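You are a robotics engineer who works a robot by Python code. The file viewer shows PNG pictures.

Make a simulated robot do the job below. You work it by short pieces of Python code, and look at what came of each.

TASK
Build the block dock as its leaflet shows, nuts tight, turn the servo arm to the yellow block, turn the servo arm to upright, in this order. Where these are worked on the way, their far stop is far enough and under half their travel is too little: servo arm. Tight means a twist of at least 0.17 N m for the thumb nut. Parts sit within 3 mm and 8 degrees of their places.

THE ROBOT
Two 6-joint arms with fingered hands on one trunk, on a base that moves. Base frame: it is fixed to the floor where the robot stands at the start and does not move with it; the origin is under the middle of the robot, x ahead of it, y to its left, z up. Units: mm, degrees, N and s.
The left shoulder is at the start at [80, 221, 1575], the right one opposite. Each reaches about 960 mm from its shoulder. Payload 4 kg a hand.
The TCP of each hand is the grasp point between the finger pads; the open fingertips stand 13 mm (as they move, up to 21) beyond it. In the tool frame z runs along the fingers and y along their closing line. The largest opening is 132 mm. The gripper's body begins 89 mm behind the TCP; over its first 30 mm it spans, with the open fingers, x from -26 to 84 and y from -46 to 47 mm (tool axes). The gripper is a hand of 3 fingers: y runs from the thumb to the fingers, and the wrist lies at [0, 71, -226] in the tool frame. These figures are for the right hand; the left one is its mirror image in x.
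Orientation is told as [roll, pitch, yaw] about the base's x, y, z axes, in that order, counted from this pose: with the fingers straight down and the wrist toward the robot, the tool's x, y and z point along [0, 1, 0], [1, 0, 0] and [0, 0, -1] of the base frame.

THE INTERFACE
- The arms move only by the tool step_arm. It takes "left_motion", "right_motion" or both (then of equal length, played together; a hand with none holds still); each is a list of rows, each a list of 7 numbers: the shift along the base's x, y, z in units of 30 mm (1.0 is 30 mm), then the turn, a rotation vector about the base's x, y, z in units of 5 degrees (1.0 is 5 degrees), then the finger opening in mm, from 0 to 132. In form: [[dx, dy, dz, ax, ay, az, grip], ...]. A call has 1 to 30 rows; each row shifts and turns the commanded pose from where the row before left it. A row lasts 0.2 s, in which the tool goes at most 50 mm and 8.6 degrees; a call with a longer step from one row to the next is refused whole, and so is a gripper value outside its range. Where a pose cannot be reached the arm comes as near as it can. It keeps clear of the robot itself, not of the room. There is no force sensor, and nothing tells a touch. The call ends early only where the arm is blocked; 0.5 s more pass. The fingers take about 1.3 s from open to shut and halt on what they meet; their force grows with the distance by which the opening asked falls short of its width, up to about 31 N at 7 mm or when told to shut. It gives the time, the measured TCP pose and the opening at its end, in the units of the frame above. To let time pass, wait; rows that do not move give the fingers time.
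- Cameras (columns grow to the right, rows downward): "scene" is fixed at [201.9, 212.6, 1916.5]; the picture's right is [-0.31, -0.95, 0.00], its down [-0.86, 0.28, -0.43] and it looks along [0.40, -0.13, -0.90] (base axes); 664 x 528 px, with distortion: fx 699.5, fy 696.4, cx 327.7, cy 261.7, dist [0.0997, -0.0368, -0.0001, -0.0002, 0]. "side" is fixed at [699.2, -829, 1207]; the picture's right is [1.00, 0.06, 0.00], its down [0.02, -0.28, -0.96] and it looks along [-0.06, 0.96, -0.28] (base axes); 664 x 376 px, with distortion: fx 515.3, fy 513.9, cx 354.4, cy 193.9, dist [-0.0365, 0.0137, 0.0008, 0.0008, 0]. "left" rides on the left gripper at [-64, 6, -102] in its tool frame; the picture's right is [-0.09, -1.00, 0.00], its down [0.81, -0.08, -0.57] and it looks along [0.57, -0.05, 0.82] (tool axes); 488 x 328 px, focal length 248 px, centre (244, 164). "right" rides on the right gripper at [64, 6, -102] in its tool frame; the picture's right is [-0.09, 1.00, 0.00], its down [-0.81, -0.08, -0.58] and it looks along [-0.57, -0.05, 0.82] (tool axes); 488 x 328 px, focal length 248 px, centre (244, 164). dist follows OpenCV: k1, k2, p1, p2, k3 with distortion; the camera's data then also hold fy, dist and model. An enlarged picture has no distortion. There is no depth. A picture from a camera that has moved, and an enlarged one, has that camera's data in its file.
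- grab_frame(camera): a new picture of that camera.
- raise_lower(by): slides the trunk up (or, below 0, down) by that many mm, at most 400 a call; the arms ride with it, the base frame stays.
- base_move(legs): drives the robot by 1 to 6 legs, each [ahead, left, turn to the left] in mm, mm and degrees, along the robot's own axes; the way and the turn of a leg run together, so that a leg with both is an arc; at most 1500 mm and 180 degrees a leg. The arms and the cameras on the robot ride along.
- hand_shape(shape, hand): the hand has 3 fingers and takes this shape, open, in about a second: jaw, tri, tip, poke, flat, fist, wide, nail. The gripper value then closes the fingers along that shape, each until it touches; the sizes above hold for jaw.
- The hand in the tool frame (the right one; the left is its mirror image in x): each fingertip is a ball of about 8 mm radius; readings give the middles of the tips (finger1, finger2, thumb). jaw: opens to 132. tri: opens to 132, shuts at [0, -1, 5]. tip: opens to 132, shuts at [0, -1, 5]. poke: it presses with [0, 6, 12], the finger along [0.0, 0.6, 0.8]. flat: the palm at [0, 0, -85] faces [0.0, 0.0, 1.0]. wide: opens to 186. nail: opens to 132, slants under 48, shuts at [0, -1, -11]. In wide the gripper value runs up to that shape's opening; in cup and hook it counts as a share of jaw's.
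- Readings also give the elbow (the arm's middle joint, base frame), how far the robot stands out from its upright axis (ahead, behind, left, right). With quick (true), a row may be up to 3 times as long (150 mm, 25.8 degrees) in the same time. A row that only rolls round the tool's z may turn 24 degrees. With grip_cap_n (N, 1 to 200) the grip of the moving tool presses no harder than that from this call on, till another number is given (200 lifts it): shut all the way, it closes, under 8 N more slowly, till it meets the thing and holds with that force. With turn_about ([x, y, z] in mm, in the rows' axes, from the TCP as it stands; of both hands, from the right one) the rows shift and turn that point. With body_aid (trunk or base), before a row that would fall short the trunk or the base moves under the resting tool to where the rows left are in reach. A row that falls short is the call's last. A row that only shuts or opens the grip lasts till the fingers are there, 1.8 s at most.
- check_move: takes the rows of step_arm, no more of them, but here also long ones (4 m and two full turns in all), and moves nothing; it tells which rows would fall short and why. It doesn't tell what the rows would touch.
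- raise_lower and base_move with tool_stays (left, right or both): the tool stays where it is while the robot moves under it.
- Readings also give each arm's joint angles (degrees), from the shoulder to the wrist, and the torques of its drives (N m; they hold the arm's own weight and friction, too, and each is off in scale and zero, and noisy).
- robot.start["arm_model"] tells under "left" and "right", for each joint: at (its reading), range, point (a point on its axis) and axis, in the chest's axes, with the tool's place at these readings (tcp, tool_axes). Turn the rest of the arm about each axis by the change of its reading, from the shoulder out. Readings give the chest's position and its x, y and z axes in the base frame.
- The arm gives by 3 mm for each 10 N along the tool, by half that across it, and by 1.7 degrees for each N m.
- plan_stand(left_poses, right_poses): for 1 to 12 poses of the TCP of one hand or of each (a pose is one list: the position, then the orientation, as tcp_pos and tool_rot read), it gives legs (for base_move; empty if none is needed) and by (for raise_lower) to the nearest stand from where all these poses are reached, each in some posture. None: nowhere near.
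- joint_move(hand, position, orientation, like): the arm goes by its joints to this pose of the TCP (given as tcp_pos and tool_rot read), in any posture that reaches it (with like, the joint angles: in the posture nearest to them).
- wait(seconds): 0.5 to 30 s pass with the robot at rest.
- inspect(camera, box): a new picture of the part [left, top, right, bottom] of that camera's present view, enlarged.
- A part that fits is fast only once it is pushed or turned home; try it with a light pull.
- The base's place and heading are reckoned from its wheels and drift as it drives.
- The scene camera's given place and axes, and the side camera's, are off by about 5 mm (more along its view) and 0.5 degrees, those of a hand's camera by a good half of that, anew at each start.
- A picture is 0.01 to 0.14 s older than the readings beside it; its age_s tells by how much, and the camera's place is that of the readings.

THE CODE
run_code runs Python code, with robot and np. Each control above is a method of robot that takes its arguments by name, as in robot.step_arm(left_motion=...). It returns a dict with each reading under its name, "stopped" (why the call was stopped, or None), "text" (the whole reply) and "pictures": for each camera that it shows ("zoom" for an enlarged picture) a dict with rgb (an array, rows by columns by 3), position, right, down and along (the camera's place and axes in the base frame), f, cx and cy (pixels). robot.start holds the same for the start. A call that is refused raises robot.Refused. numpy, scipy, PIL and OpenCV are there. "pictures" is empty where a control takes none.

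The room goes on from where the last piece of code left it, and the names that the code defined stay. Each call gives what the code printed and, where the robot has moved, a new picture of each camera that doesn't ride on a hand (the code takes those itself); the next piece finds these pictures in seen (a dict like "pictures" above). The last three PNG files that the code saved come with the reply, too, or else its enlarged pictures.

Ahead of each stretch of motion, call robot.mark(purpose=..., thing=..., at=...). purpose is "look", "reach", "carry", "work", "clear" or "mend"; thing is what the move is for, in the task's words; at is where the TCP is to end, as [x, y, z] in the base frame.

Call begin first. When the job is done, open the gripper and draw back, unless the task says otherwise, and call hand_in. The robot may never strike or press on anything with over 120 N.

Request:
begin()

```text
The code runs in /workdir/runs/start0.
clock: 0.0
left_tcp_pos: [635.6, 244.8, 984.8]
left_tool_rot: [0.0, 0.2, 0.0]
left_finger_gap: 132.1
left_shape: jaw
left_fingertips: [[-12.5, 74.6, 4.9], [11.7, 74.3, 4.5], [0.6, -75.4, 4.1]]
left_joint angles: [2.2, 51.9, 0.0, 16.6, -1.5, -108.4, -2.2]
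left_joint torques: [-3.28, 20.98, -0.98, 2.72, -0.12, -0.43, -0.33]
left_elbow: [397.4, 231.2, 1373.9]
right_tcp_pos: [623.8, -193.7, 985.2]
right_tool_rot: [0.0, 0.0, 0.0]
right_finger_gap: 131.9
right_shape: jaw
right_fingertips: [[11.9, 74.0, 5.0], [-12.2, 73.7, 5.1], [-0.3, -74.8, 4.7]]
right_joint angles: [-2.5, 44.0, 0.0, 32.3, 1.8, -116.1, 2.8]
right_joint torques: [1.06, 30.5, -0.44, 7.44, 0.22, -0.63, -0.1]
right_elbow: [370.1, -209.4, 1331.6]
trunk travel left (down, up): [-828.0, 12.0]
robot x, y, heading: [-1.9, 2.2, -0.1]
stands out: [763.0, 290.0, 296.0, 295.0]
chest position: [6.0, -0.3, 1576.1]
chest axes: [[1.0, 0.0, -0.0039], [0.0, 1.0, -0.0002], [0.0039, 0.0002, 1.0]]
at 0 s; pictures: scene, side
```

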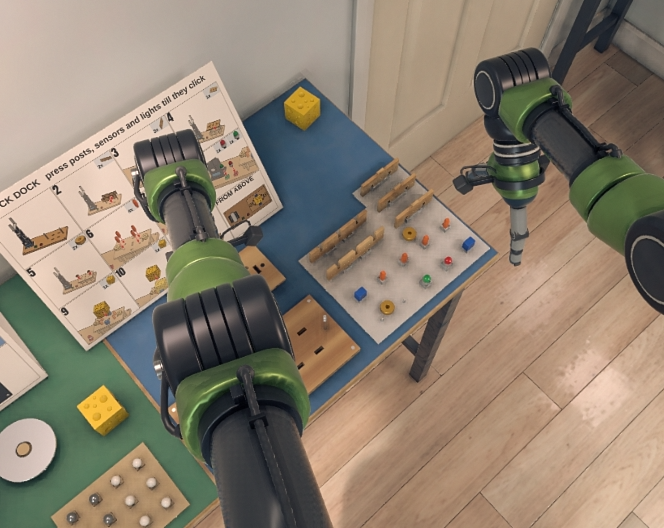

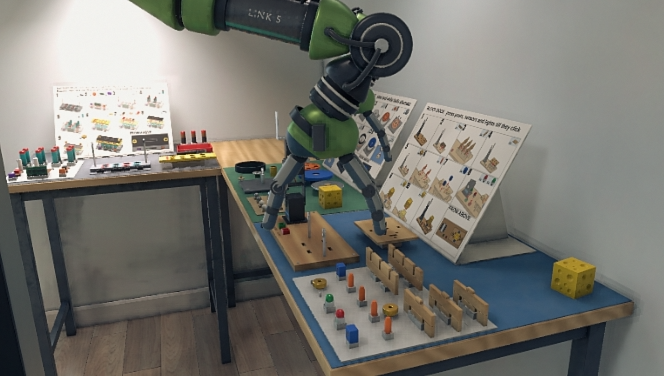

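```python
import json
from PIL import Image
print(robot.start.keys())
print(robot.start['text'] if 'text' in robot.start else '')
print(json.dumps(robot.start['arm_model'],default=str))
def save(p,name):
    Image.fromarray(np.asarray(p['rgb']).astype(np.uint8)).save(name)
r=robot.inspect(camera='scene',box=[0,50,300,360]); print(r['text']); p=r['pictures']['zoom']; print(p['rgb'].shape,{k:v for k,v in p.items() if k!='rgb'}); save(p,'a.png')
r=robot.inspect(camera='side',box=[370,90,550,270]); save(r['pictures']['zoom'],'b.png')
r=robot.grab_frame(camera='left'); save(r['pictures']['left'],'c.png'); print({k:v for k,v in r['pictures']['left'].items() if k!='rgb'})
```

```text
dict_keys(['stopped', 'text', 'clock', 'left_tcp_pos', 'left_tool_rot', 'left_finger_gap', 'left_shape', 'left_fingertips', 'left_joint angles', 'left_joint torques', 'left_elbow', 'right_tcp_pos', 'right_tool_rot', 'right_finger_gap', 'right_shape', 'right_fingertips', 'right_joint angles', 'right_joint torques', 'right_elbow', 'trunk travel left (down, up)', 'robot x, y, heading', 'stands out', 'chest position', 'chest axes', 'pictures', 'arm_model'])
clock: 0.0
left_tcp_pos: [635.6, 244.8, 984.8]
left_tool_rot: [0.0, 0.2, 0.0]
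left_finger_gap: 132.1
left_shape: jaw
left_fingertips: [[-12.5, 74.6, 4.9], [11.7, 74.3, 4.5], [0.6, -75.4, 4.1]]
left_joint angles: [2.2, 51.9, 0.0, 16.6, -1.5, -108.4, -2.2]
left_joint torques: [-3.28, 20.98, -0.98, 2.72, -0.12, -0.43, -0.33]
left_elbow: [397.4, 231.2, 1373.9]
right_tcp_pos: [623.8, -193.7, 985.2]
right_tool_rot: [0.0, 0.0, 0.0]
right_finger_gap: 131.9
right_shape: jaw
right_fingertips: [[11.9, 74.0, 5.0], [-12.2, 73.7, 5.1], [-0.3, -74.8, 4.7]]
right_joint angles: [-2.5, 44.0, 0.0, 32.3, 1.8, -116.1, 2.8]
right_joint torques: [1.06, 30.5, -0.44, 7.44, 0.22, -0.63, -0.1]
right_elbow: [370.1, -209.4, 1331.6]
trunk travel left (down, up): [-828.0, 12.0]
robot x, y, heading: [-1.9, 2.2, -0.1]
stands out: [763.0, 290.0, 296.0, 295.0]
chest position: [6.0, -0.3, 1576.1]
chest axes: [[1.0, 0.0, -0.0039], [0.0, 1.0, -0.0002], [0.0039, 0.0002, 1.0]]
{"left": {"at": [2.24, 51.94, 0.0, 16.62, -1.51, -108.37, -2.2], "range": [[-107.0, 107.0], [-66.0, 124.0], [0.0, 0.0], [2.0, 147.0], [-164.0, 164.0], [-115.0, 115.0], [-172.0, 172.0]], "point": [[73.5, 220.6, 104.1], [73.9, 220.6, 0.5], [162.7, 224.1, -68.5], [393.1, 233.1, -199.6], [481.3, 236.5, -274.5], [698.0, 245.0, -358.7], [653.3, 245.0, -412.6]], "axis": [[-0.0039, -0.0002, 1.0], [0.0391, -0.9992, 0.0], [0.0, 0.0, 0.0], [0.0391, -0.9992, 0.0], [-0.9315, -0.0365, 0.3618], [0.0296, -0.9993, -0.0246], [0.6376, -0.0001, 0.7703]], "slides": [false, false, false, false, false, false, false], "tcp": [628.8, 245.0, -584.8], "tool_axes": [[0.0, 1.0, 0.0001], [1.0, 0.0, 0.0067], [0.0067, 0.0001, -1.0]]}, "right": {"at": [-2.55, 44.02, 0.0, 32.28, 1.81, -116.12, 2.75], "range": [[-107.0, 107.0], [-66.0, 124.0], [0.0, 0.0], [2.0, 147.0], [-164.0, 164.0], [-115.0, 115.0], [-172.0, 172.0]], "point": [[73.5, -221.1, 104.0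], [73.9, -221.1, 0.4], [152.3, -217.6, -80.2], [362.4, -208.2, -241.8], [459.9, -203.9, -304.2], [685.8, -193.8, -358.4], [641.2, -193.8, -412.3]], "axis": [[0.0039, 0.0002, -1.0], [0.0445, -0.999, 0.0], [0.0, 0.0, 0.0], [0.0445, -0.999, 0.0], [0.9715, 0.0432, -0.2331], [0.0371, -0.9988, -0.0307], [-0.6379, 0.0, -0.7701]], "slides": [false, false, false, false, false, false, false], "tcp": [616.6, -193.8, -584.5], "tool_axes": [[-0.0001, 1.0, 0.0001], [1.0, 0.0001, 0.0064], [0.0064, 0.0001, -1.0]]}}
1.69 times; it has an f, cx and cy of its own
(524, 664, 3) {'position': array([ 201.9,  212.6, 1916.5]), 'right': array([-0.3107, -0.9505,  0.    ]), 'down': array([-0.86  ,  0.2812, -0.4259]), 'along': array([ 0.4048, -0.1323, -0.9048]), 'f': 1183.9, 'cx': 568.3, 'cy': 356.6, 'age_s': 0.112}
{'position': array([ 641.4,  179.3, 1086. ]), 'right': array([-9.957e-01, -9.220e-02,  9.000e-04]), 'down': array([-0.0749,  0.8144,  0.5755]), 'along': array([-0.0538,  0.573 , -0.8178]), 'f': 248.2, 'cx': 244.0, 'cy': 164.0, 'age_s': 0.109}
at 0 s; pictures: a.png, b.png, c.png
```

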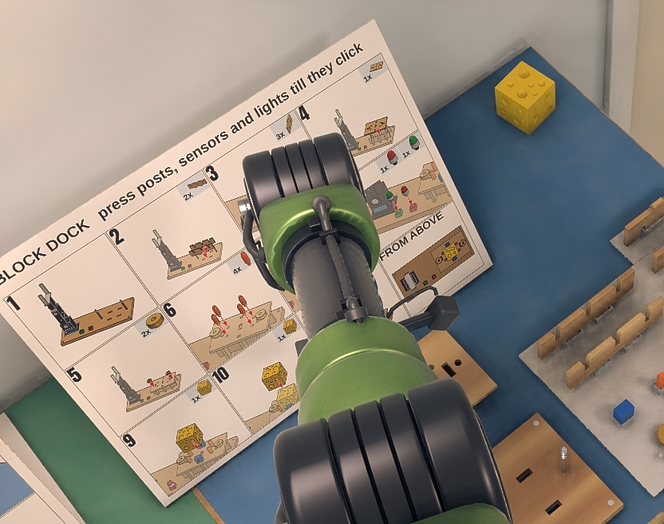

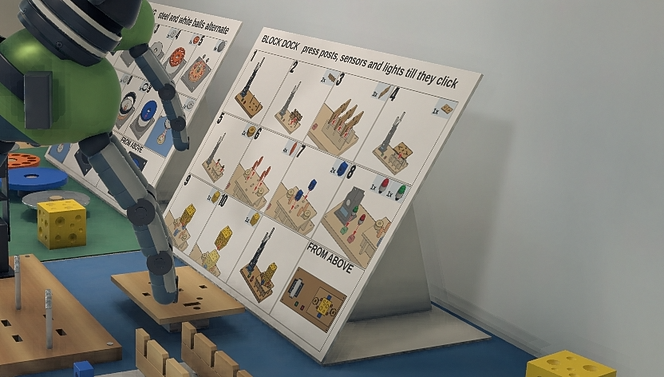

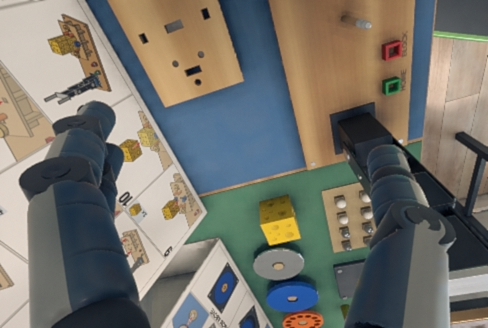

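```python
def zoom(cam,box,name=None):
    r=robot.inspect(camera=cam,box=box); p=r['pictures']['zoom']
    if name: save(p,name)
    return p
zoom('scene',[0,170,125,270],'a.png')
zoom('scene',[35,225,160,325],'b.png')
zoom('scene',[165,80,285,200],'c.png')
```

```text
at 0 s; pictures: a.png, b.png, c.png
```

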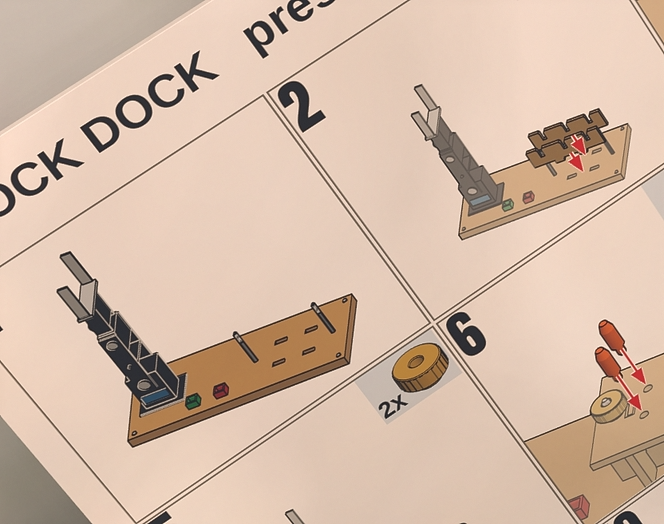

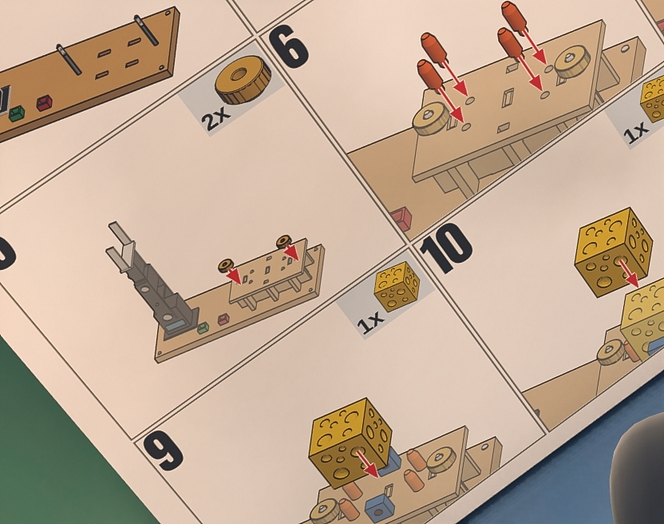

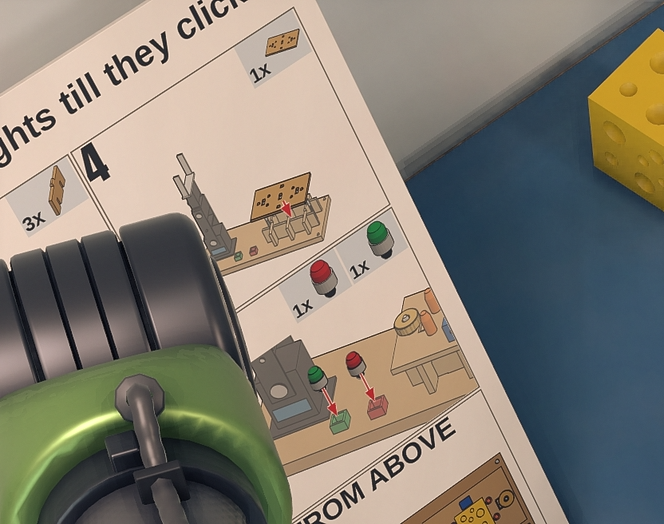

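```python
zoom('side',[405,110,515,172],'a.png')
zoom('side',[395,150,505,212],'b.png')
zoom('side',[380,190,490,252],'c.png')
```

```text
at 0 s; pictures: a.png, b.png, c.png
```

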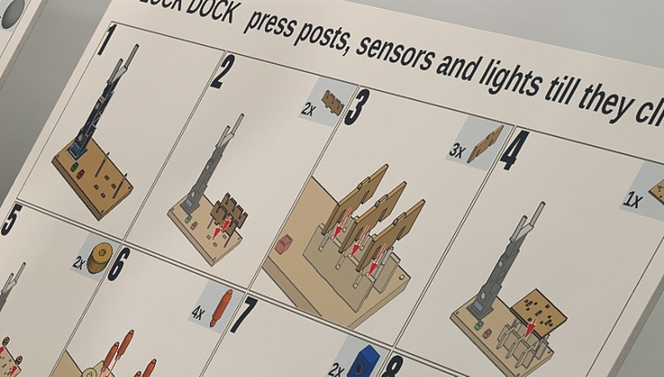

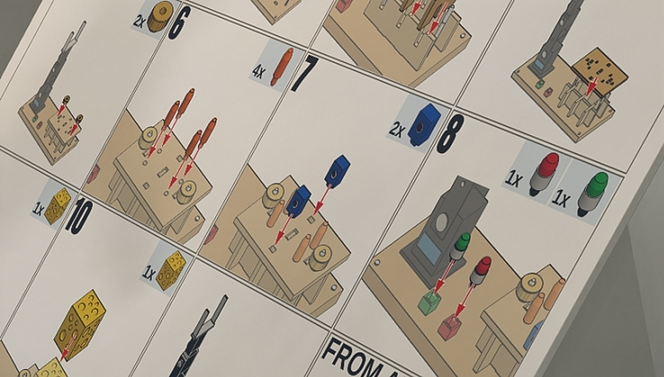

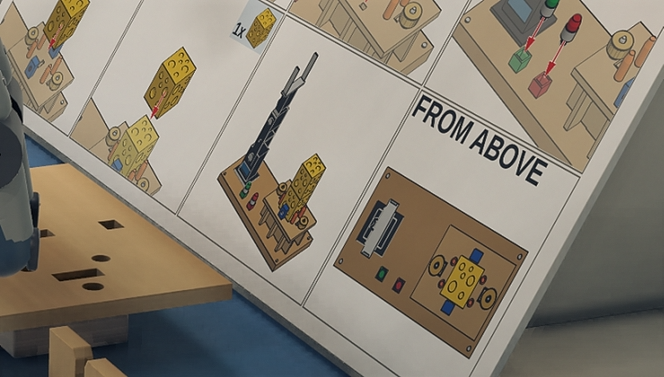

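```python
zoom('scene',[290,150,500,350],'a.png')
zoom('side',[280,230,510,370],'b.png')
zoom('side',[250,170,420,280],'c.png')
```

```text
at 0 s; pictures: a.png, b.png, c.png
```

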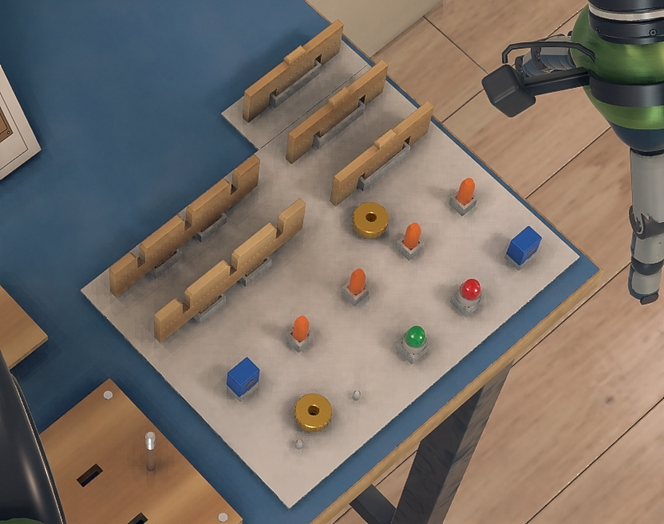

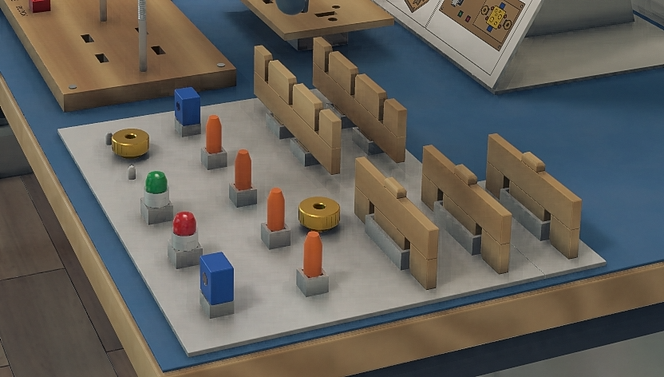

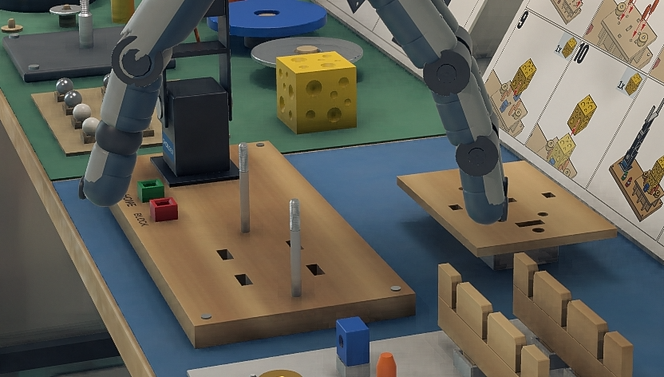

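```python
zoom('scene',[300,190,410,290],'a.png')
zoom('scene',[345,150,455,240],'b.png')
zoom('scene',[345,215,485,325],'c.png')
```

```text
at 0 s; pictures: a.png, b.png, c.png
```

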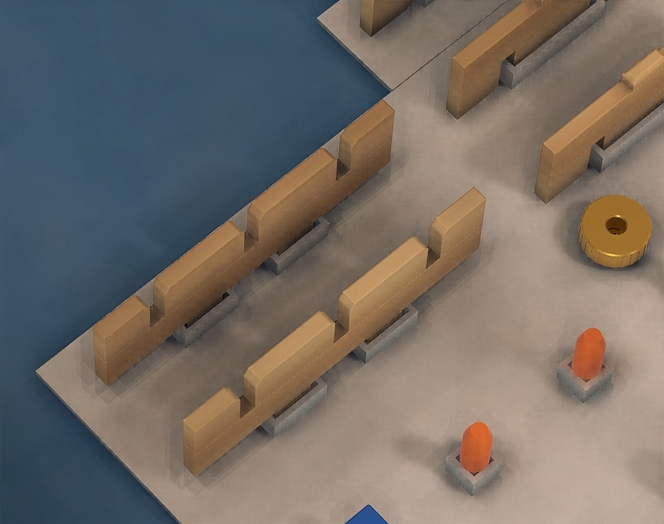

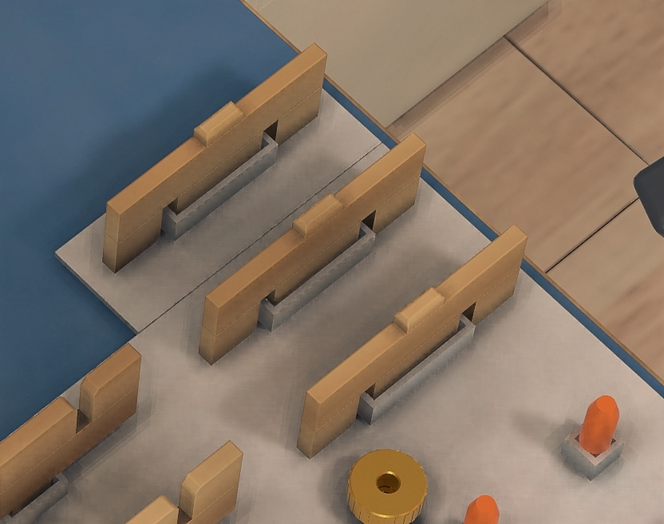

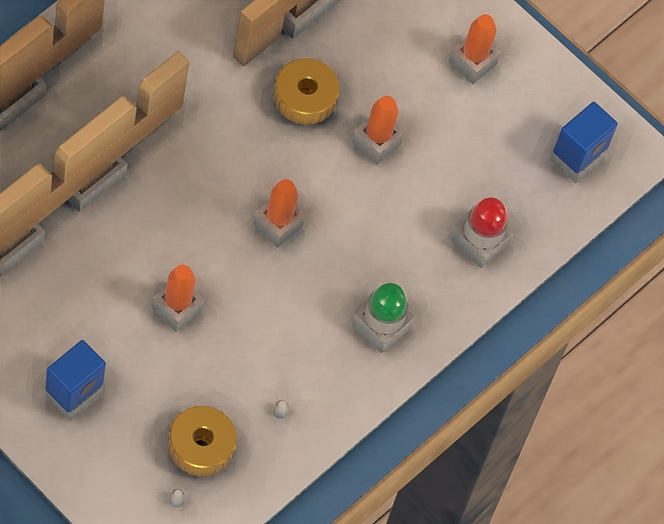

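```python
zoom('side',[300,255,410,355],'a.png')
zoom('side',[355,235,500,345],'b.png')
r=robot.grab_frame(camera='right'); save(r['pictures']['right'],'c.png'); print({k:v for k,v in r['pictures']['right'].items() if k!='rgb'})
```

```text
{'position': array([ 632.3, -129.3, 1086. ]), 'right': array([ 9.957e-01, -9.260e-02, -5.000e-04]), 'down': array([-0.0756, -0.8152,  0.5742]), 'along': array([-0.0535, -0.5717, -0.8187]), 'f': 248.2, 'cx': 244.0, 'cy': 164.0, 'age_s': 0.091}
at 0 s; pictures: a.png, b.png, c.png
```

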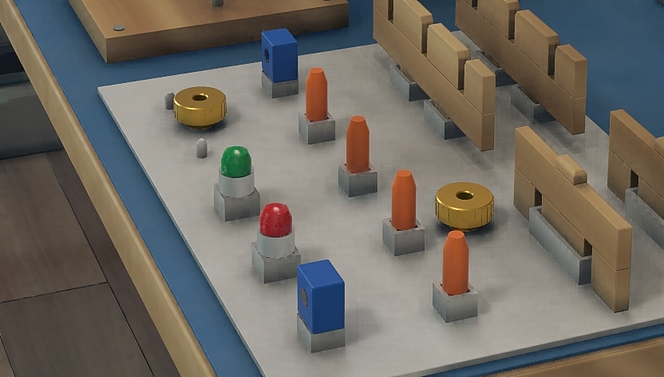

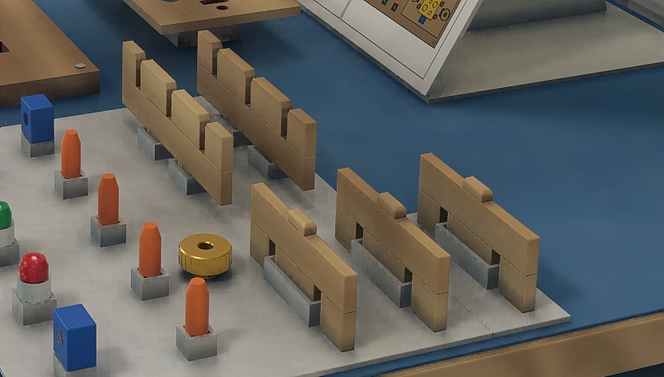

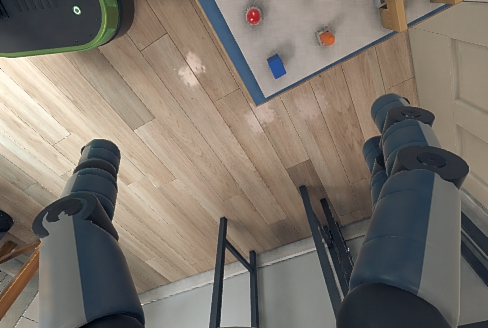

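```python
import cv2, pickle
from scipy.spatial.transform import Rotation as Rot
from scipy.optimize import least_squares
np.set_printoptions(precision=1,suppress=True,linewidth=150)
PIC={}
def zoom(cam,box,key=None,name=None):
    r=robot.inspect(camera=cam,box=[float(b) for b in box]); p=dict(r['pictures']['zoom']); p['cam']=cam
    if key: PIC[key]=p
    if name: save(p,name)
    return p
def ray(p,uv):
    d=np.array(p['right'])*(uv[0]-p['cx'])/p['f']+np.array(p['down'])*(uv[1]-p['cy'])/p['f']+np.array(p['along'])
    return np.array(p['position'],float),d/np.linalg.norm(d)
def proj(p,X):
    d=np.atleast_2d(X)-np.array(p['position']); z=d@np.array(p['along'])
    o=np.stack([p['cx']+p['f']*(d@np.array(p['right']))/z,p['cy']+p['f']*(d@np.array(p['down']))/z],1)
    return o[0] if np.ndim(X)==1 else o
def onz(p,uv,z):
    o,d=ray(p,uv); return o+d*(z-o[2])/d[2]
def tri(*obs):
    A=np.zeros((3,3));b=np.zeros(3);R=[ray(p,uv) for p,uv in obs]
    for o,d in R:
        M=np.eye(3)-np.outer(d,d);A+=M;b+=M@o
    X=np.linalg.solve(A,b)
    return X,[round(float(np.linalg.norm(np.cross(X-o,d))),1) for o,d in R]
S1=zoom('scene',[290,150,500,350],'S1'); D1=zoom('side',[280,230,510,370],'D1'); D2=zoom('side',[250,170,420,280],'D2')
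print({k:v for k,v in S1.items() if k!='rgb'})
pts={'matNR':((579,257),(189,353)),'matNL':((290,507),(58,129)),'nut1':((314,411),(130,135)),'nut2':((371,216),(319,204)),'green':((415,331),(156,173)),'red':((472,284),(184,213)),
'post1':((302,319),(213,116)),'post2':((359,271),(243,151)),'post3':((414,226),(276,189)),'post4':((468,181),(314,233)),'sensA':((243,371),(187,91)),'sensB':((525,240),(216,258)),'board':((109,379),(235,68)),'stud':((150,435),(142,-10))}
for k,(a,b) in pts.items(): print(k,*tri((S1,a),(D1,b)))
```

```text
{'position': array([ 201.9,  212.6, 1916.5]), 'right': array([-0.3, -1. ,  0. ]), 'down': array([-0.9,  0.3, -0.4]), 'along': array([ 0.4, -0.1, -0.9]), 'f': 1827.0, 'cx': 157.4, 'cy': 292.2, 'age_s': 0.112, 'cam': 'scene'}
matNR [ 642.8 -233.4  795.1] [3.5, 3.5]
matNL [533.8  15.7 796.2] [2.1, 2.1]
nut1 [587.1 -18.9 809.8] [2.7, 2.7]
nut2 [ 709.1 -105.2  810.7] [2.9, 2.9]
green [613.5 -98.1 824.6] [2.0, 2.0]
red [ 633.8 -146.2  825.3] [2.6, 2.6]
post1 [642.6 -29.7 830.1] [2.2, 2.2]
post2 [663.8 -77.5 829.9] [2.3, 2.3]
post3 [ 684.3 -124.3  829.9] [2.9, 2.9]
post4 [ 705.4 -171.8  829.6] [3.2, 3.2]
sensA [621.7  18.3 825.3] [2.3, 2.3]
sensB [ 654.  -192.4  825. ] [3.3, 3.3]
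board [650.1 100.5 807.7] [2.0, 2.0]
stud [582.9  94.2 869. ] [2.5, 2.5]
at 0 s; pictures: 020_zoom.png, 021_zoom.png, 022_zoom.png
```

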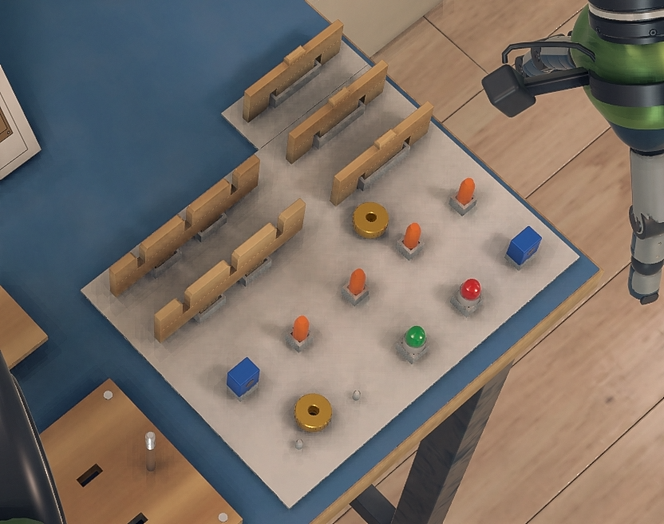

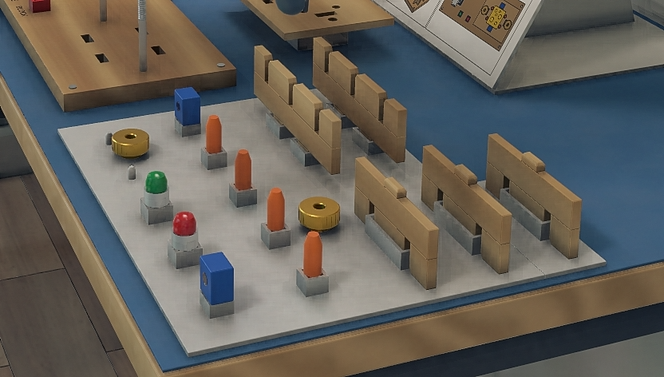

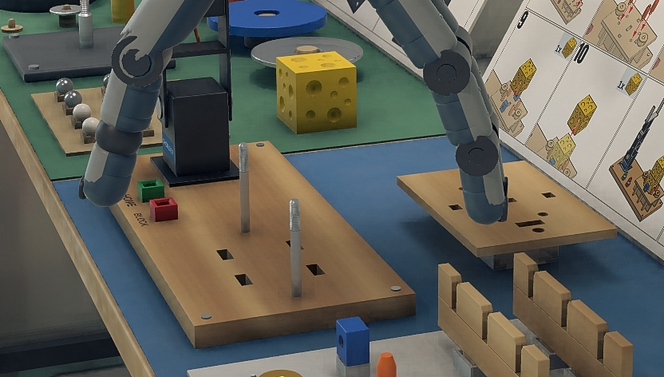

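```python
L1=zoom('left',[260,0,488,200],'L1','a.png')
L2=zoom('left',[100,0,280,120],'L2','b.png')
D3=zoom('side',[240,120,400,250],'D3','c.png')
```

```text
at 0 s; pictures: a.png, b.png, c.png
```

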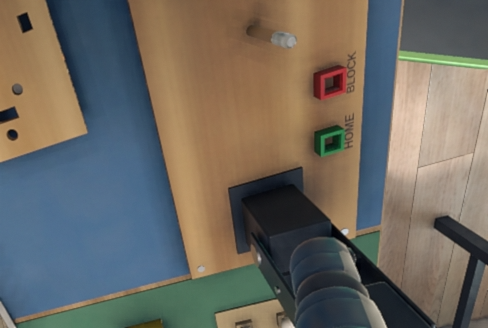

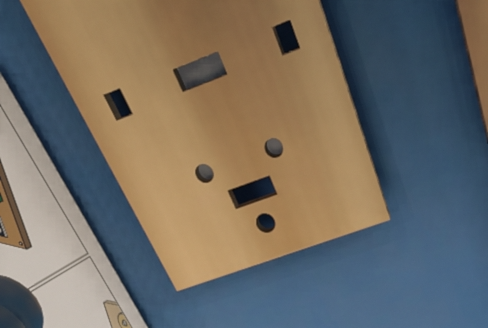

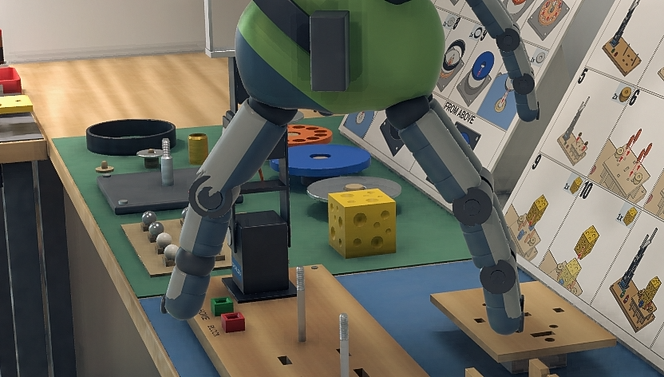

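```python
L3=zoom('left',[0,0,210,260],'L3','a.png')
S2=zoom('scene',[230,235,370,400],'S2','b.png')
zoom('scene',[205,165,290,235],None,'c.png')
```

```text
at 0 s; pictures: a.png, b.png, c.png
```

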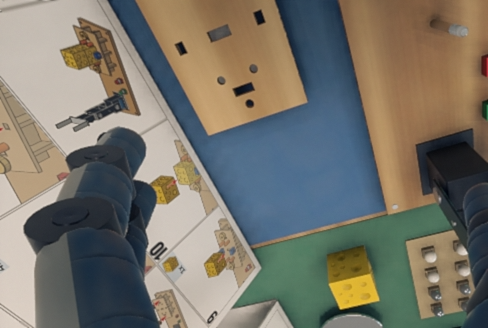

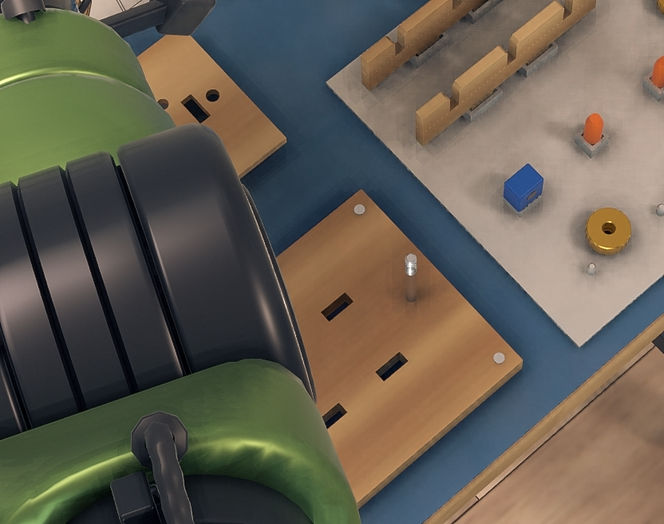

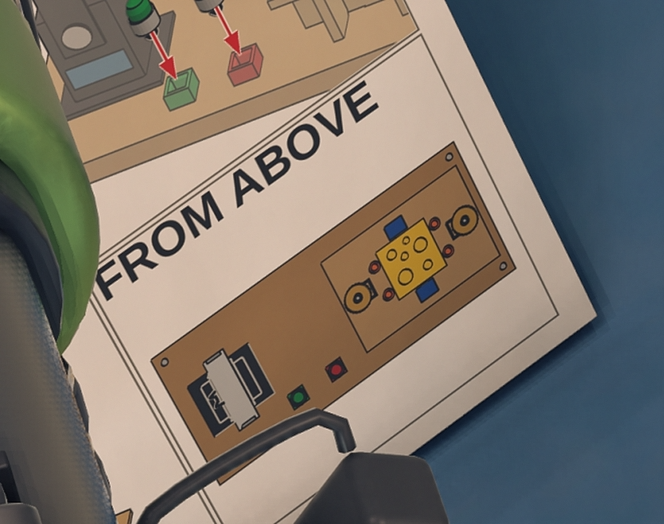

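```python
zb=807.5
U=np.array([0.40,-0.9165,0]);V=np.array([0.9165,0.40,0])
for k,uv in {'bFR':(361,189),'bNR':(523,364),'slotFR':(337,307),'slotNR':(391,367),'studR':(411,300)}.items(): print(k,onz(S2,uv,zb))
for k,uv in {'bFR':(415,294),'bNR':(195,325),'bFL':(270,141),'studL':(245,231),'studR':(296,296),'sNR':(243,279),'sNL':(225,254),'sFR':(315,269),'sFL':(295,244)}.items(): print('D',k,onz(D2,uv,zb))
print('studL',tri((L1,(290,40)),(D2,(243,145))))
print('red',tri((L1,(334,83)),(D2,(163,202))),'green',tri((L1,(332,142)),(D2,(151,183))))
print('deck',tri((L2,(389,219)),(D2,(398,177))),tri((L2,(177,291)),(D2,(525,160))))
S0=zoom('scene',[0,0,664,528],'S0'); D0=zoom('side',[0,0,664,376],'D0')
S3=zoom('scene',[265,70,345,140],'S3','a.png'); D4=zoom('side',[520,240,630,310],'D4','b.png'); S4=zoom('scene',[60,370,150,450],'S4','c.png')
```

```text
bFR [648.7  99.8 807.5]
bNR [528.2  49.1 807.5]
slotFR [588.3 132.1 807.5]
slotNR [548.  115.1 807.5]
studR [579.9  93.7 807.5]
D bFR [652.7 100.3 807.5]
D bNR [534.2  50.2 807.5]
D bFL [533.4 372.8 807.5]
D studL [541.2 193.1 807.5]
D studR [585.   93.3 807.5]
D sNR [551.2 116.3 807.5]
D sNL [534.6 154.3 807.5]
D sFR [591.6 134.  807.5]
D sFL [575.1 173.1 807.5]
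studL (array([542.1, 192.7, 864.1]), [0.8, 0.8])
red (array([485.9, 215.5, 817.1]), [0.6, 0.6]) green (array([471.3, 250.5, 817.1]), [0.6, 0.6])
deck (array([633.9, 257.5, 822.6]), [0.5, 0.5]) (array([717.6, 294. , 823.9]), [0.8, 0.8])
at 0 s; pictures: a.png, b.png, c.png
```

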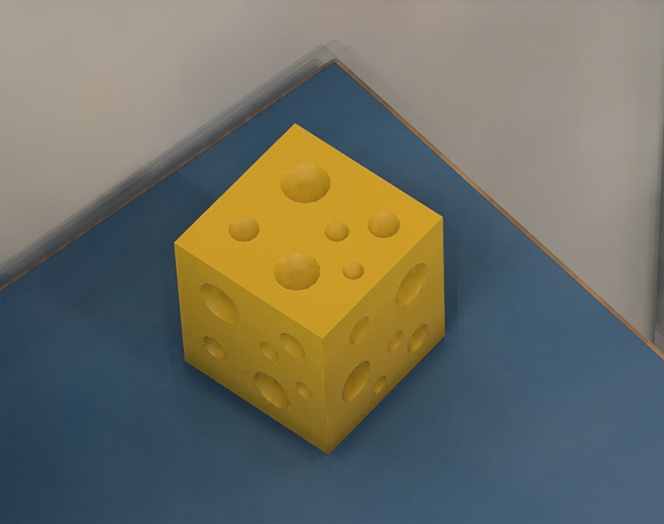

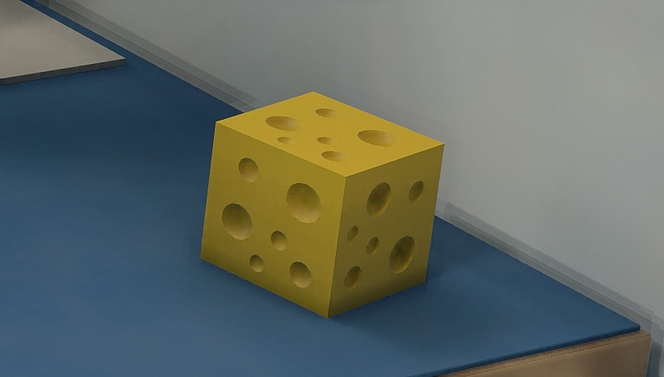

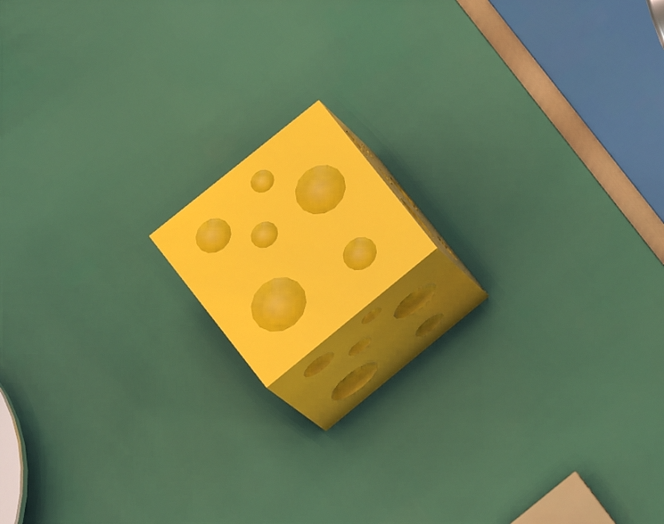

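```python
for a,b in [((175,243),(216,122)),((295,124),(314,92)),((443,217),(444,144)),((324,337),(345,176))]: print(tri((S3,a),(D4,b)))
print('--')
for a,b in [((175,243),(314,92)),((295,124),(444,144)),((443,217),(345,176)),((324,337),(216,122)),((328,454),(201,260)),((444,336),(330,318))]: print(tri((S3,a),(D4,b)))
print('--')
for a,b in [((150,236),(322,52)),((319,100),(357,66)),((438,250),(300,71)),((266,387),(277,57))]: print(tri((S4,a),(D2,b)))
for a,b in [((150,236),(334,51)),((319,100),(357,66)),((438,250),(297,72)),((266,387),(276,57)),((487,295),(298,133))]: print(tri((S4,a),(D2,b)))
zoom('side',[255,90,335,230],'D5','a.png')
zoom('left',[320,90,488,328],'L4','b.png')
zoom('scene',[130,350,260,480],'S5','c.png')
```

```text
(array([1012. ,   31.2,  839.9]), [12.1, 12.1])
(array([1025.4,   -3.9,  863.7]), [7.6, 7.6])
(array([1031.3,  -39.3,  847.3]), [18.3, 18.3])
(array([1020.1,   -3.5,  821.3]), [15.2, 15.2])
--
(array([1029.6,   29.7,  842.7]), [3.6, 3.6])
(array([1056.2,  -10.2,  842.8]), [3.7, 3.7])
(array([1016.2,  -37. ,  843.1]), [3.7, 3.7])
(array([989.6,   2.8, 843. ]), [3.3, 3.3])
(array([990.1,   3.3, 793.7]), [3.5, 3.5])
(array([1017. ,  -36.7,  794.2]), [4.3, 4.3])
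--
(array([563.6, 493.7, 843.6]), [4.5, 4.5])
(array([589.7, 451.7, 842.3]), [0.8, 0.8])
(array([546.8, 432.1, 842.7]), [2.5, 2.5])
(array([525.7, 475.9, 841.8]), [0.5, 0.5])
(array([568.7, 495.4, 842.2]), [0.0, 0.0])
(array([589.7, 451.7, 842.3]), [0.8, 0.8])
(array([545.6, 431.8, 842.4]), [1.3, 1.3])
(array([525.2, 475.8, 842. ]), [0.1, 0.1])
(array([545.9, 432.3, 794.2]), [0.9, 0.9])
at 0 s; pictures: a.png, b.png, c.png
```

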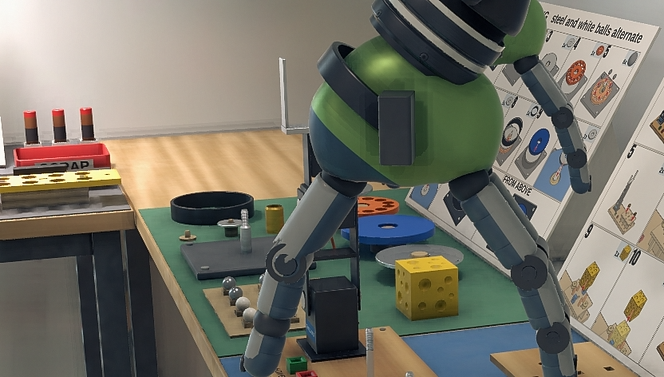

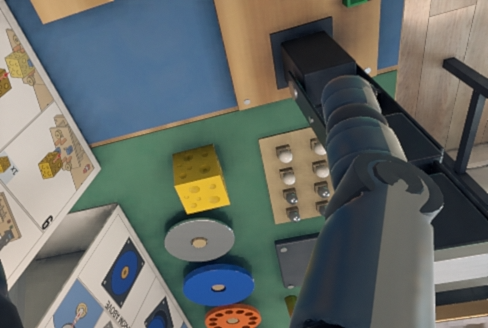

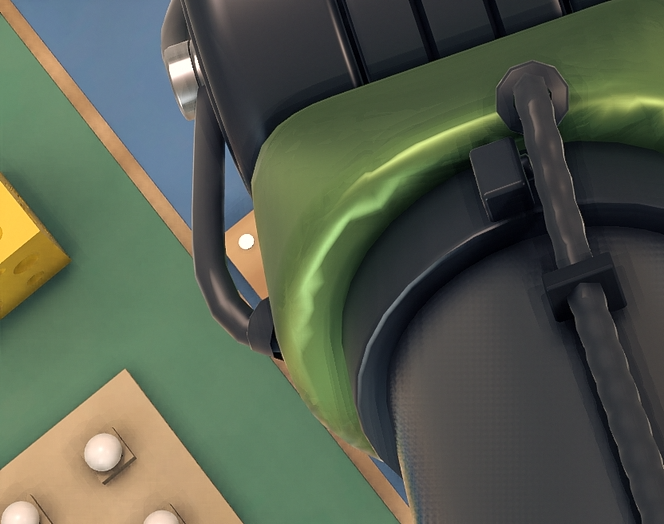

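```python
AM=robot.start['arm_model']
R0=np.array([[0,1,0],[1,0,0],[0,0,-1.]]).T   # columns: tool x,y,z in base
def rpy2R(rpy): return Rot.from_euler('xyz',rpy,degrees=True).as_matrix()@R0
def R2rpy(R): return Rot.from_matrix(R@R0.T).as_euler('xyz',degrees=True)
def Rz(a): return Rot.from_euler('z',a,degrees=True).as_matrix()
def rodr(a,t):
    K=np.array([[0,-a[2],a[1]],[a[2],0,-a[0]],[-a[1],a[0],0]]); return np.eye(3)+np.sin(t)*K+(1-np.cos(t))*K@K
JI=[0,1,3,4,5,6]
def fk(h,q):
    m=AM[h]; R=np.eye(3); t=np.zeros(3); P=[];A=[]
    for i in JI:
        a=np.array(m['axis'][i]);a=a/np.linalg.norm(a);p=np.array(m['point'][i])
        P.append(R@p+t);A.append(R@a)
        Ri=rodr(a,np.radians(q[i]-m['at'][i])); t=t+R@(p-Ri@p); R=R@Ri
    T=np.array(m['tool_axes']).T; u_,s_,vt=np.linalg.svd(T); T=u_@vt
    return R@np.array(m['tcp'])+t,R@T,np.array(P),np.array(A)
def ik(h,p,R,q0,it=60):
    q=np.array(q0,float); rg=np.array(AM[h]['range'])
    for _ in range(it):
        pp,RR,P,A=fk(h,q); e=np.r_[p-pp,200*Rot.from_matrix(R@RR.T).as_rotvec()]
        if np.linalg.norm(e)<0.3: break
        J=np.vstack([np.cross(A,pp-P).T,200*A.T])
        dq=J.T@np.linalg.solve(J@J.T+np.eye(6)*100,e); m=np.abs(dq).max()
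        if m>0.3:dq*=0.3/m
        q[JI]+=np.degrees(dq); q=np.clip(q,rg[:,0],rg[:,1])
    return q,np.linalg.norm(e)
# servo prong height
o,d=ray(PIC['D5'],(283,58)); print(o+d*(291-o[1])/d[1]); o,d=ray(PIC['D5'],(283,130)); print(o+d*(291-o[1])/d[1])
for uv in [(229,188),(302,166),(238,254)]: print(onz(L1,uv,809.5))
TH=23.6; O=np.array([563,143,0.]); RT=Rz(TH)
def W(u,v,z): return O+RT@np.array([v,-u,0])+np.array([0,0,z])
def Tb(X): d=RT.T@(np.array(X)-O); return np.array([-d[1],d[0],d[2]])
def yawrange(h,stand,P,step=10):
    su,sv,sh,sz=stand; Rc=Rz(TH+sh); c=W(su,sv,sz)
    p=Rc.T@(P-c); q0,e=ik(h,p,Rc.T@rpy2R([0,0,TH]),AM[h]['at'],200)
    if e>1: return None
    out=[]
    for s in (-1,1):
        q=q0;y=0
        while abs(y)<300:
            q2,e=ik(h,p,Rc.T@rpy2R([0,0,TH+y+s*step]),q)
            if e>1 or np.abs(q2-q).max()>45:break
            q=q2;y+=s*step
        out.append(y)
    return out,q0.round()
for stand in [(-94,-573,-23.6,1576),(-30,-450,0,1450),(-30,-420,0,1350),(50,-420,0,1400),(-100,-420,0,1400),(-60,-430,-23.6,1400)]:
    print(stand)
    for n,P in {'studL':W(-55,0,855),'studR':W(55,0,855),'rib':W(200,90,825),'xrib':W(330,170,825),'sensB':W(343,-51,820),'light':W(-130,-45,830),'deck':W(-10,140,820)}.items():
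        print('  ',n,yawrange('right',stand,P),yawrange('left',stand,P) if n in('studL','studR','light','deck') else '')
```

```text
[ 461.1  291.  1063.7]
[ 458.6  291.  1004.2]
[527.4 291.7 809.5]
[480.9 270.7 809.5]
[503.4 347.1 809.5]
(-94, -573, -23.6, 1576)
   studL None None
   studR None None
   rib None 
   xrib None 
   sensB None 
   light None ([-190, 150], array([   6.,   21.,    0.,   42.,   11., -102.,   16.]))
   deck None None
(-30, -450, 0, 1450)
   studL None None
   studR None None
   rib None 
   xrib None 
   sensB None 
   light None None
   deck None None
(-30, -420, 0, 1350)
   studL None None
   studR None None
   rib None 
   xrib None 
   sensB None 
   light None None
   deck None None
(50, -420, 0, 1400)
   studL None None
   studR None None
   rib None 
   xrib None 
   sensB None 
   light None None
   deck ([-140, 10], array([ -27.,   49.,    0.,   24.,   18., -109.,   27.])) None
(-100, -420, 0, 1400)
   studL None None
   studR None None
   rib None 
   xrib ([-190, 150], array([  20.,   47.,    0.,   28.,  -14., -113.,  -21.])) 
   sensB None 
   light None None
   deck None None
(-60, -430, -23.6, 1400)
   studL None None
   studR None None
   rib None 
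   xrib None 
   sensB None 
   light None None
   deck None None
at 0 s; pictures: none, as the robot has not moved
```

```python
def ik_all(h,p,R):
    """closed-form style: wrist centre -> first 3 joints, then wrist solutions"""
    m=AM[h]; sols=[]
    _,R_at,P,A=fk(h,m['at']); wc=P[4]; tcp=np.array(m['tcp'])
    wl=R_at.T@(wc-tcp); w=p+R@wl
    s=P[1]; d=w-s; az=np.degrees(np.arctan2(d[1],d[0])); d0=wc-s; az0=np.degrees(np.arctan2(d0[1],d0[0]))
    q=np.array(m['at'],float); q[0]+=(az-az0)*np.sign(A[0][2])
    e0=P[2]-s; l1=np.linalg.norm(e0); f0=wc-P[2]; l2=np.linalg.norm(f0); D=np.linalg.norm(d)
    if D>l1+l2 or D<abs(l1-l2): return []
    el=lambda v:np.degrees(np.arctan2(v[2],np.hypot(v[0],v[1])))
    a1=np.degrees(np.arccos((l1*l1+D*D-l2*l2)/(2*l1*D))); bend=180-np.degrees(np.arccos((l1*l1+l2*l2-D*D)/(2*l1*l2)))
    q[1]+=el(d)-a1-el(e0); q[3]+=bend-(el(f0)-el(e0))
    q[4:]=0; _,Rz0,P2,A2=fk(h,q)
    x=A2[3];y=A2[4];y=y-x*(x@y);y/=np.linalg.norm(y);B=np.stack([x,y,np.cross(x,y)],1)
    E=Rot.from_matrix(B.T@R@Rz0.T@B).as_euler('XYX',degrees=True); sg=np.sign(A2[5]@x)
    wr=lambda a:(a+180)%360-180
    for e in (E,np.array([E[0]+180,-E[1],E[2]+180])):
        qq=q.copy(); qq[4:]=wr(e*np.array([1,1,sg])); sols.append(qq)
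    return sols
def ok(h,q,mg=3):
    rg=np.array(AM[h]['range']); return all(rg[i,0]+mg<=q[i]<=rg[i,1]-mg for i in JI)
for h in ('left','right'):
    p,R,_,_=fk(h,AM[h]['at']); print(ik_all(h,p,R))
    qt=[20,10,0,60,50,-60,100]; p,R,_,_=fk(h,qt); print(ik_all(h,p,R))
def ymap(h,stand,P,tilt=None):
    su,sv,sh,sz=stand; Rc=Rz(TH+sh); c=W(su,sv,sz); p=Rc.T@(P-c); s=''
    for y in range(0,360,10):
        so=ik_all(h,p,Rc.T@rpy2R([0,0,TH+y])); a=[ok(h,q) for q in so]
        s+='.' if not any(a) else ('B' if all(a) else ('p' if a[0] else 'n'))
        if y%90==80: s+=' '
    return s
PT={'studL':W(-55,0,855),'studR':W(55,0,855),'rib':W(200,90,825),'xrib':W(330,170,825),'sensB':W(343,-51,820),'light':W(-130,-45,830),'deck':W(-10,140,820),'blkR':W(319,363,820),'blkL':W(-296,123,820)}
for stand in [(-94,-573,-23.6,1400),(-94,-573,-23.6,1250),(-30,-450,0,1450),(-30,-420,0,1300),(50,-420,0,1400),(50,-420,0,1200)]:
    print(stand)
    for n,P in PT.items(): print('  %-6s'%n,ymap('right',stand,P),' | ',ymap('left',stand,P))
```

```text
[array([  2.2,  51.9,   0. ,  16.6, 178.5, 108.4, 177.8]), array([   2.2,   51.9,    0. ,   16.6,   -1.5, -108.4,   -2.2])]
[array([  19.9,   10. ,    0. ,   60. , -130. ,   59.9,  -79.9]), array([ 19.9,  10. ,   0. ,  60. ,  50. , -59.9, 100.1])]
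[array([  -2.5,   44. ,    0. ,   32.3, -178.2,  116.1, -177.3]), array([  -2.5,   44. ,    0. ,   32.3,    1.8, -116.1,    2.7])]
[array([  19.9,   10. ,    0. ,   60. , -130. ,   59.9,  -79.9]), array([ 19.9,  10. ,   0. ,  60. ,  50. , -59.9, 100.1])]
(-94, -573, -23.6, 1400)
  studL  ......... .BBBBBBBB n..nnBBBB BBBB.....   |  .....BBBB BBBBnn..n BBBBBBBB. ......... 
  studR  ......BBB BBBBBBBBn ..nnBBBBB BBBBB....   |  ....BBBBB BBBnn..nB BBBBBBBB. ......... 
  rib    ......... .....BBn. .nBB..... .........   |  ......... ..BBn.nB. ......... ......... 
  xrib   ......... ......... ......... .........   |  ......... ......... ......... ......... 
  sensB  ...BBBBBB BBBBBnn.n nBBBBBBBB BB.......   |  ......... ......... ......... ......... 
  light  ......... ..BBBBBBB Bn..nBBBB BBBBB....   |  ......BBB BBBBBnn.n nBBBBBBBB ......... 
  deck   ......... ......... ......... .........   |  ......BBB BBBBBn..n BBBBBBBB. ......... 
  blkR   ......... ......... ......... .........   |  ......... ......... ......... ......... 
  blkL   ......... ......... ......... .........   |  ......BBB BBBBBBBBn ..nBBBBBB BBBBB.... 
(-94, -573, -23.6, 1250)
  studL  ......... .BBBBBBBB n..nnBBBB BBB......   |  ......... BBBBnn..n BBBBB.... ......... 
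  studR  ......... .BBBBBBBn ..nnBBBBB BB.......   |  .......BB BBBnn..nB BBBBB.... ......... 
  rib    ......... BBBBBBnn. .nnBBBBBB .........   |  .....BBBB BBBn..nnB BBBBB.... ......... 
  xrib   ......... ......... ......... .........   |  ......... ......... ......... ......... 
  sensB  .......BB BBBBBn..n nBBBBBBB. .........   |  .....BBBB Bnn.nnBBB BB....... ......... 
  light  ......... ..BBBBBBB nn..nnBBB BBBB.....   |  ......... BBBBBn... nBBBBB... ......... 
  deck   ......... .......Bn n.nnB.... .........   |  ......BBB BBBBnn..n nBBBBBBB. ......... 
  blkR   ......... ......... ......... .........   |  ......... ......... ......... ......... 
  blkL   ......... ......... ......... .........   |  ......... .BBBBBBnn ..nBBBBBB B........ 
(-30, -450, 0, 1450)
  studL  ......... .BBBBBBBB BBn..nBBB BBBBBB...   |  .....BBBB BBBBBn..n BBBBBBBBB ......... 
  studR  ......... .BBBBBBBB nn.nnBBBB BBBB.....   |  ...BBBBBB BBBnn.nnB BBBBBBBBB ......... 
  rib    ......BBB BBBBBBBnn .nnBBBBBB BBBB.....   |  ......... .BBBn.nBB B........ ......... 
  xrib   .....BBBB BBBBBBn.. nBBBBBBBB BB.......   |  ......... ......... ......... ......... 
  sensB  .....BBBB BBBBBn..n BBBBBBBBB .........   |  ......... ......... ......... ......... 
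  light  ......... ..BBBBBBB BBBn..nBB BBBBBBBB.   |  .....BBBB BBBBBnn.n nBBBBBBBB B........ 
  deck   ........B BBBBBBBBB Bn.nnBBBB BBBBBB...   |  .....BBBB BBBBBn..n BBBBBBBBB ......... 
  blkR   ......... ......... ......... .........   |  ......... ......... ......... ......... 
  blkL   ......... ......... ......... .........   |  .....BBBB BBBBBBBBn ..nBBBBBB BBBBBB... 
(-30, -420, 0, 1300)
  studL  ......... .....BBBB Bnn..nnBB BBB......   |  ........B BBBBn...n BBBBB.... ......... 
  studR  ......... ....BBBBB nn..nBBBB B........   |  ......BBB BBBn..nnB BBBBB.... ......... 
  rib    ......... .BBBBBBn. .nnBBBBBB .........   |  .BBBBBBBB BBnn..nBB BBBBBBBBB ......... 
  xrib   .......BB BBBBBnn.. nnBBBBBBB .........   |  ......... ......... ......... ......... 
  sensB  ........B BBBBnn..n BBBBBB... .........   |  ..BBBBBBB Bn..nnBBB BBBB..... ......... 
  light  ......... ......BBB BBBn..nnB BBBBB....   |  ......... BBBBBn..n nBBBBB... ......... 
  deck   ......... ..BBBBBBB nn..nBBBB BBB......   |  ......BBB BBBBnn..n BBBBBBBB. ......... 
  blkR   ......... ....BBnn. nnBB..... .........   |  ......... ......... ......... ......... 
  blkL   ......... ......BBB BBBn..nBB BBBBB....   |  ......... .BBBBBBnn ..nnBBBBB B........ 
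(50, -420, 0, 1400)
  studL  ......... ...BBBBBB BBnn..nBB BBBBBB...   |  .......BB BBBBBnn.n nBBBBBBB. ......... 
  studR  ......... ...BBBBBB Bnn..nBBB BBBB.....   |  .....BBBB BBBBn..nn BBBBBBB.. ......... 
  rib    ......... BBBBBBBBn n.nnBBBBB BBB......   |  BBBBBBBBB BBBnn.nnB BBBBBBBBB BB....... 
  xrib   ......BBB BBBBBBBn. .nBBBBBBB BBB......   |  ......... ......... ......... ......... 
  sensB  .......BB BBBBBBn.. nBBBBBBBB .........   |  .BBBBBBBB Bnn.nnBBB BBBBBB... ......... 
  light  ......... ...BBBBBB BBBnn..nB BBBBBBBB.   |  ........B BBBBBBBn. nnBBBBBBB B........ 
  deck   n.....nBB BBBBBBBBB Bnn.nnBBB BBBBBBBBB   |  .....BBBB BBBBBnn.n nBBBBBBBB BB....... 
  blkR   ......... ......... ......... .........   |  ......... ......... ......... ......... 
  blkL   ......... ......... ......... .........   |  ......... BBBBBBBBB n..nBBBBB BBBB..... 
(50, -420, 0, 1200)
  studL  ......... ........B BBn...nBB BB.......   |  ......... ...BBn... nBB...... ......... 
  studR  ......... ........B Bn...nBBB .........   |  ......... .BBBn...n BB....... ......... 
  rib    ......... ....BBBBn ...nBBBB. .........   |  ......BBB BBBn...nB BBBBB.... ......... 
  xrib   ......... .BBBBBnn. .nBBBBB.. .........   |  ......BBB BBBn..nnB BBBB..... ......... 
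  sensB  ......... ...B..... ...B..... .........   |  ....BBBBB Bn...nBBB BBB...... ......... 
  light  ......... ........B BBBnn..nB BBBB.....   |  ......... ......... ....B.... ......... 
  deck   ......... ....BBBBB Bn...nBBB BBB......   |  ......... BBBBBn... nBBBBB... ......... 
  blkR   ......... .BBBBBBn. .nnBBBBB. .........   |  ......... ......... ......... ......... 
  blkL   ......... ........B BBBnn.nnB BBB......   |  ......... ....BBBBn n..nnBBBB .........
at 0 s; pictures: none, as the robot has not moved
```

```python
save(S0,'a.png'); save(D0,'b.png')
zoom('right',[0,0,200,130],'R1','c.png')
for n,(a,b) in {'ribA_L':((156,317),(259,46)),'ribA_R':((303,201),(336,114)),'ribB_L':((113,268),(318,38)),'ribB_R':((257,157),(401,102)),'x1':((387,140),(395,181)),'x2':((342,95),(465,168)),'x3':((296,52),(533,156))}.items():
    X,e=tri((S1,a),(D1,b)); print(n,Tb(X),e)
```

```text
ribA_L [116.5  64.4 841.2] [2.1, 2.1]
ribA_R [245.   62.8 845.4] [3.6, 3.6]
ribB_L [118.7 108.8 841.9] [1.7, 1.7]
ribB_R [244.9 107.2 846.2] [3.6, 3.6]
x1 [323.6  62.2 838.3] [4.7, 4.7]
x2 [324.9 106.9 839.4] [3.9, 3.9]
x3 [325.1 152.5 839.4] [3.2, 3.2]
at 0 s; pictures: a.png, b.png, c.png
```

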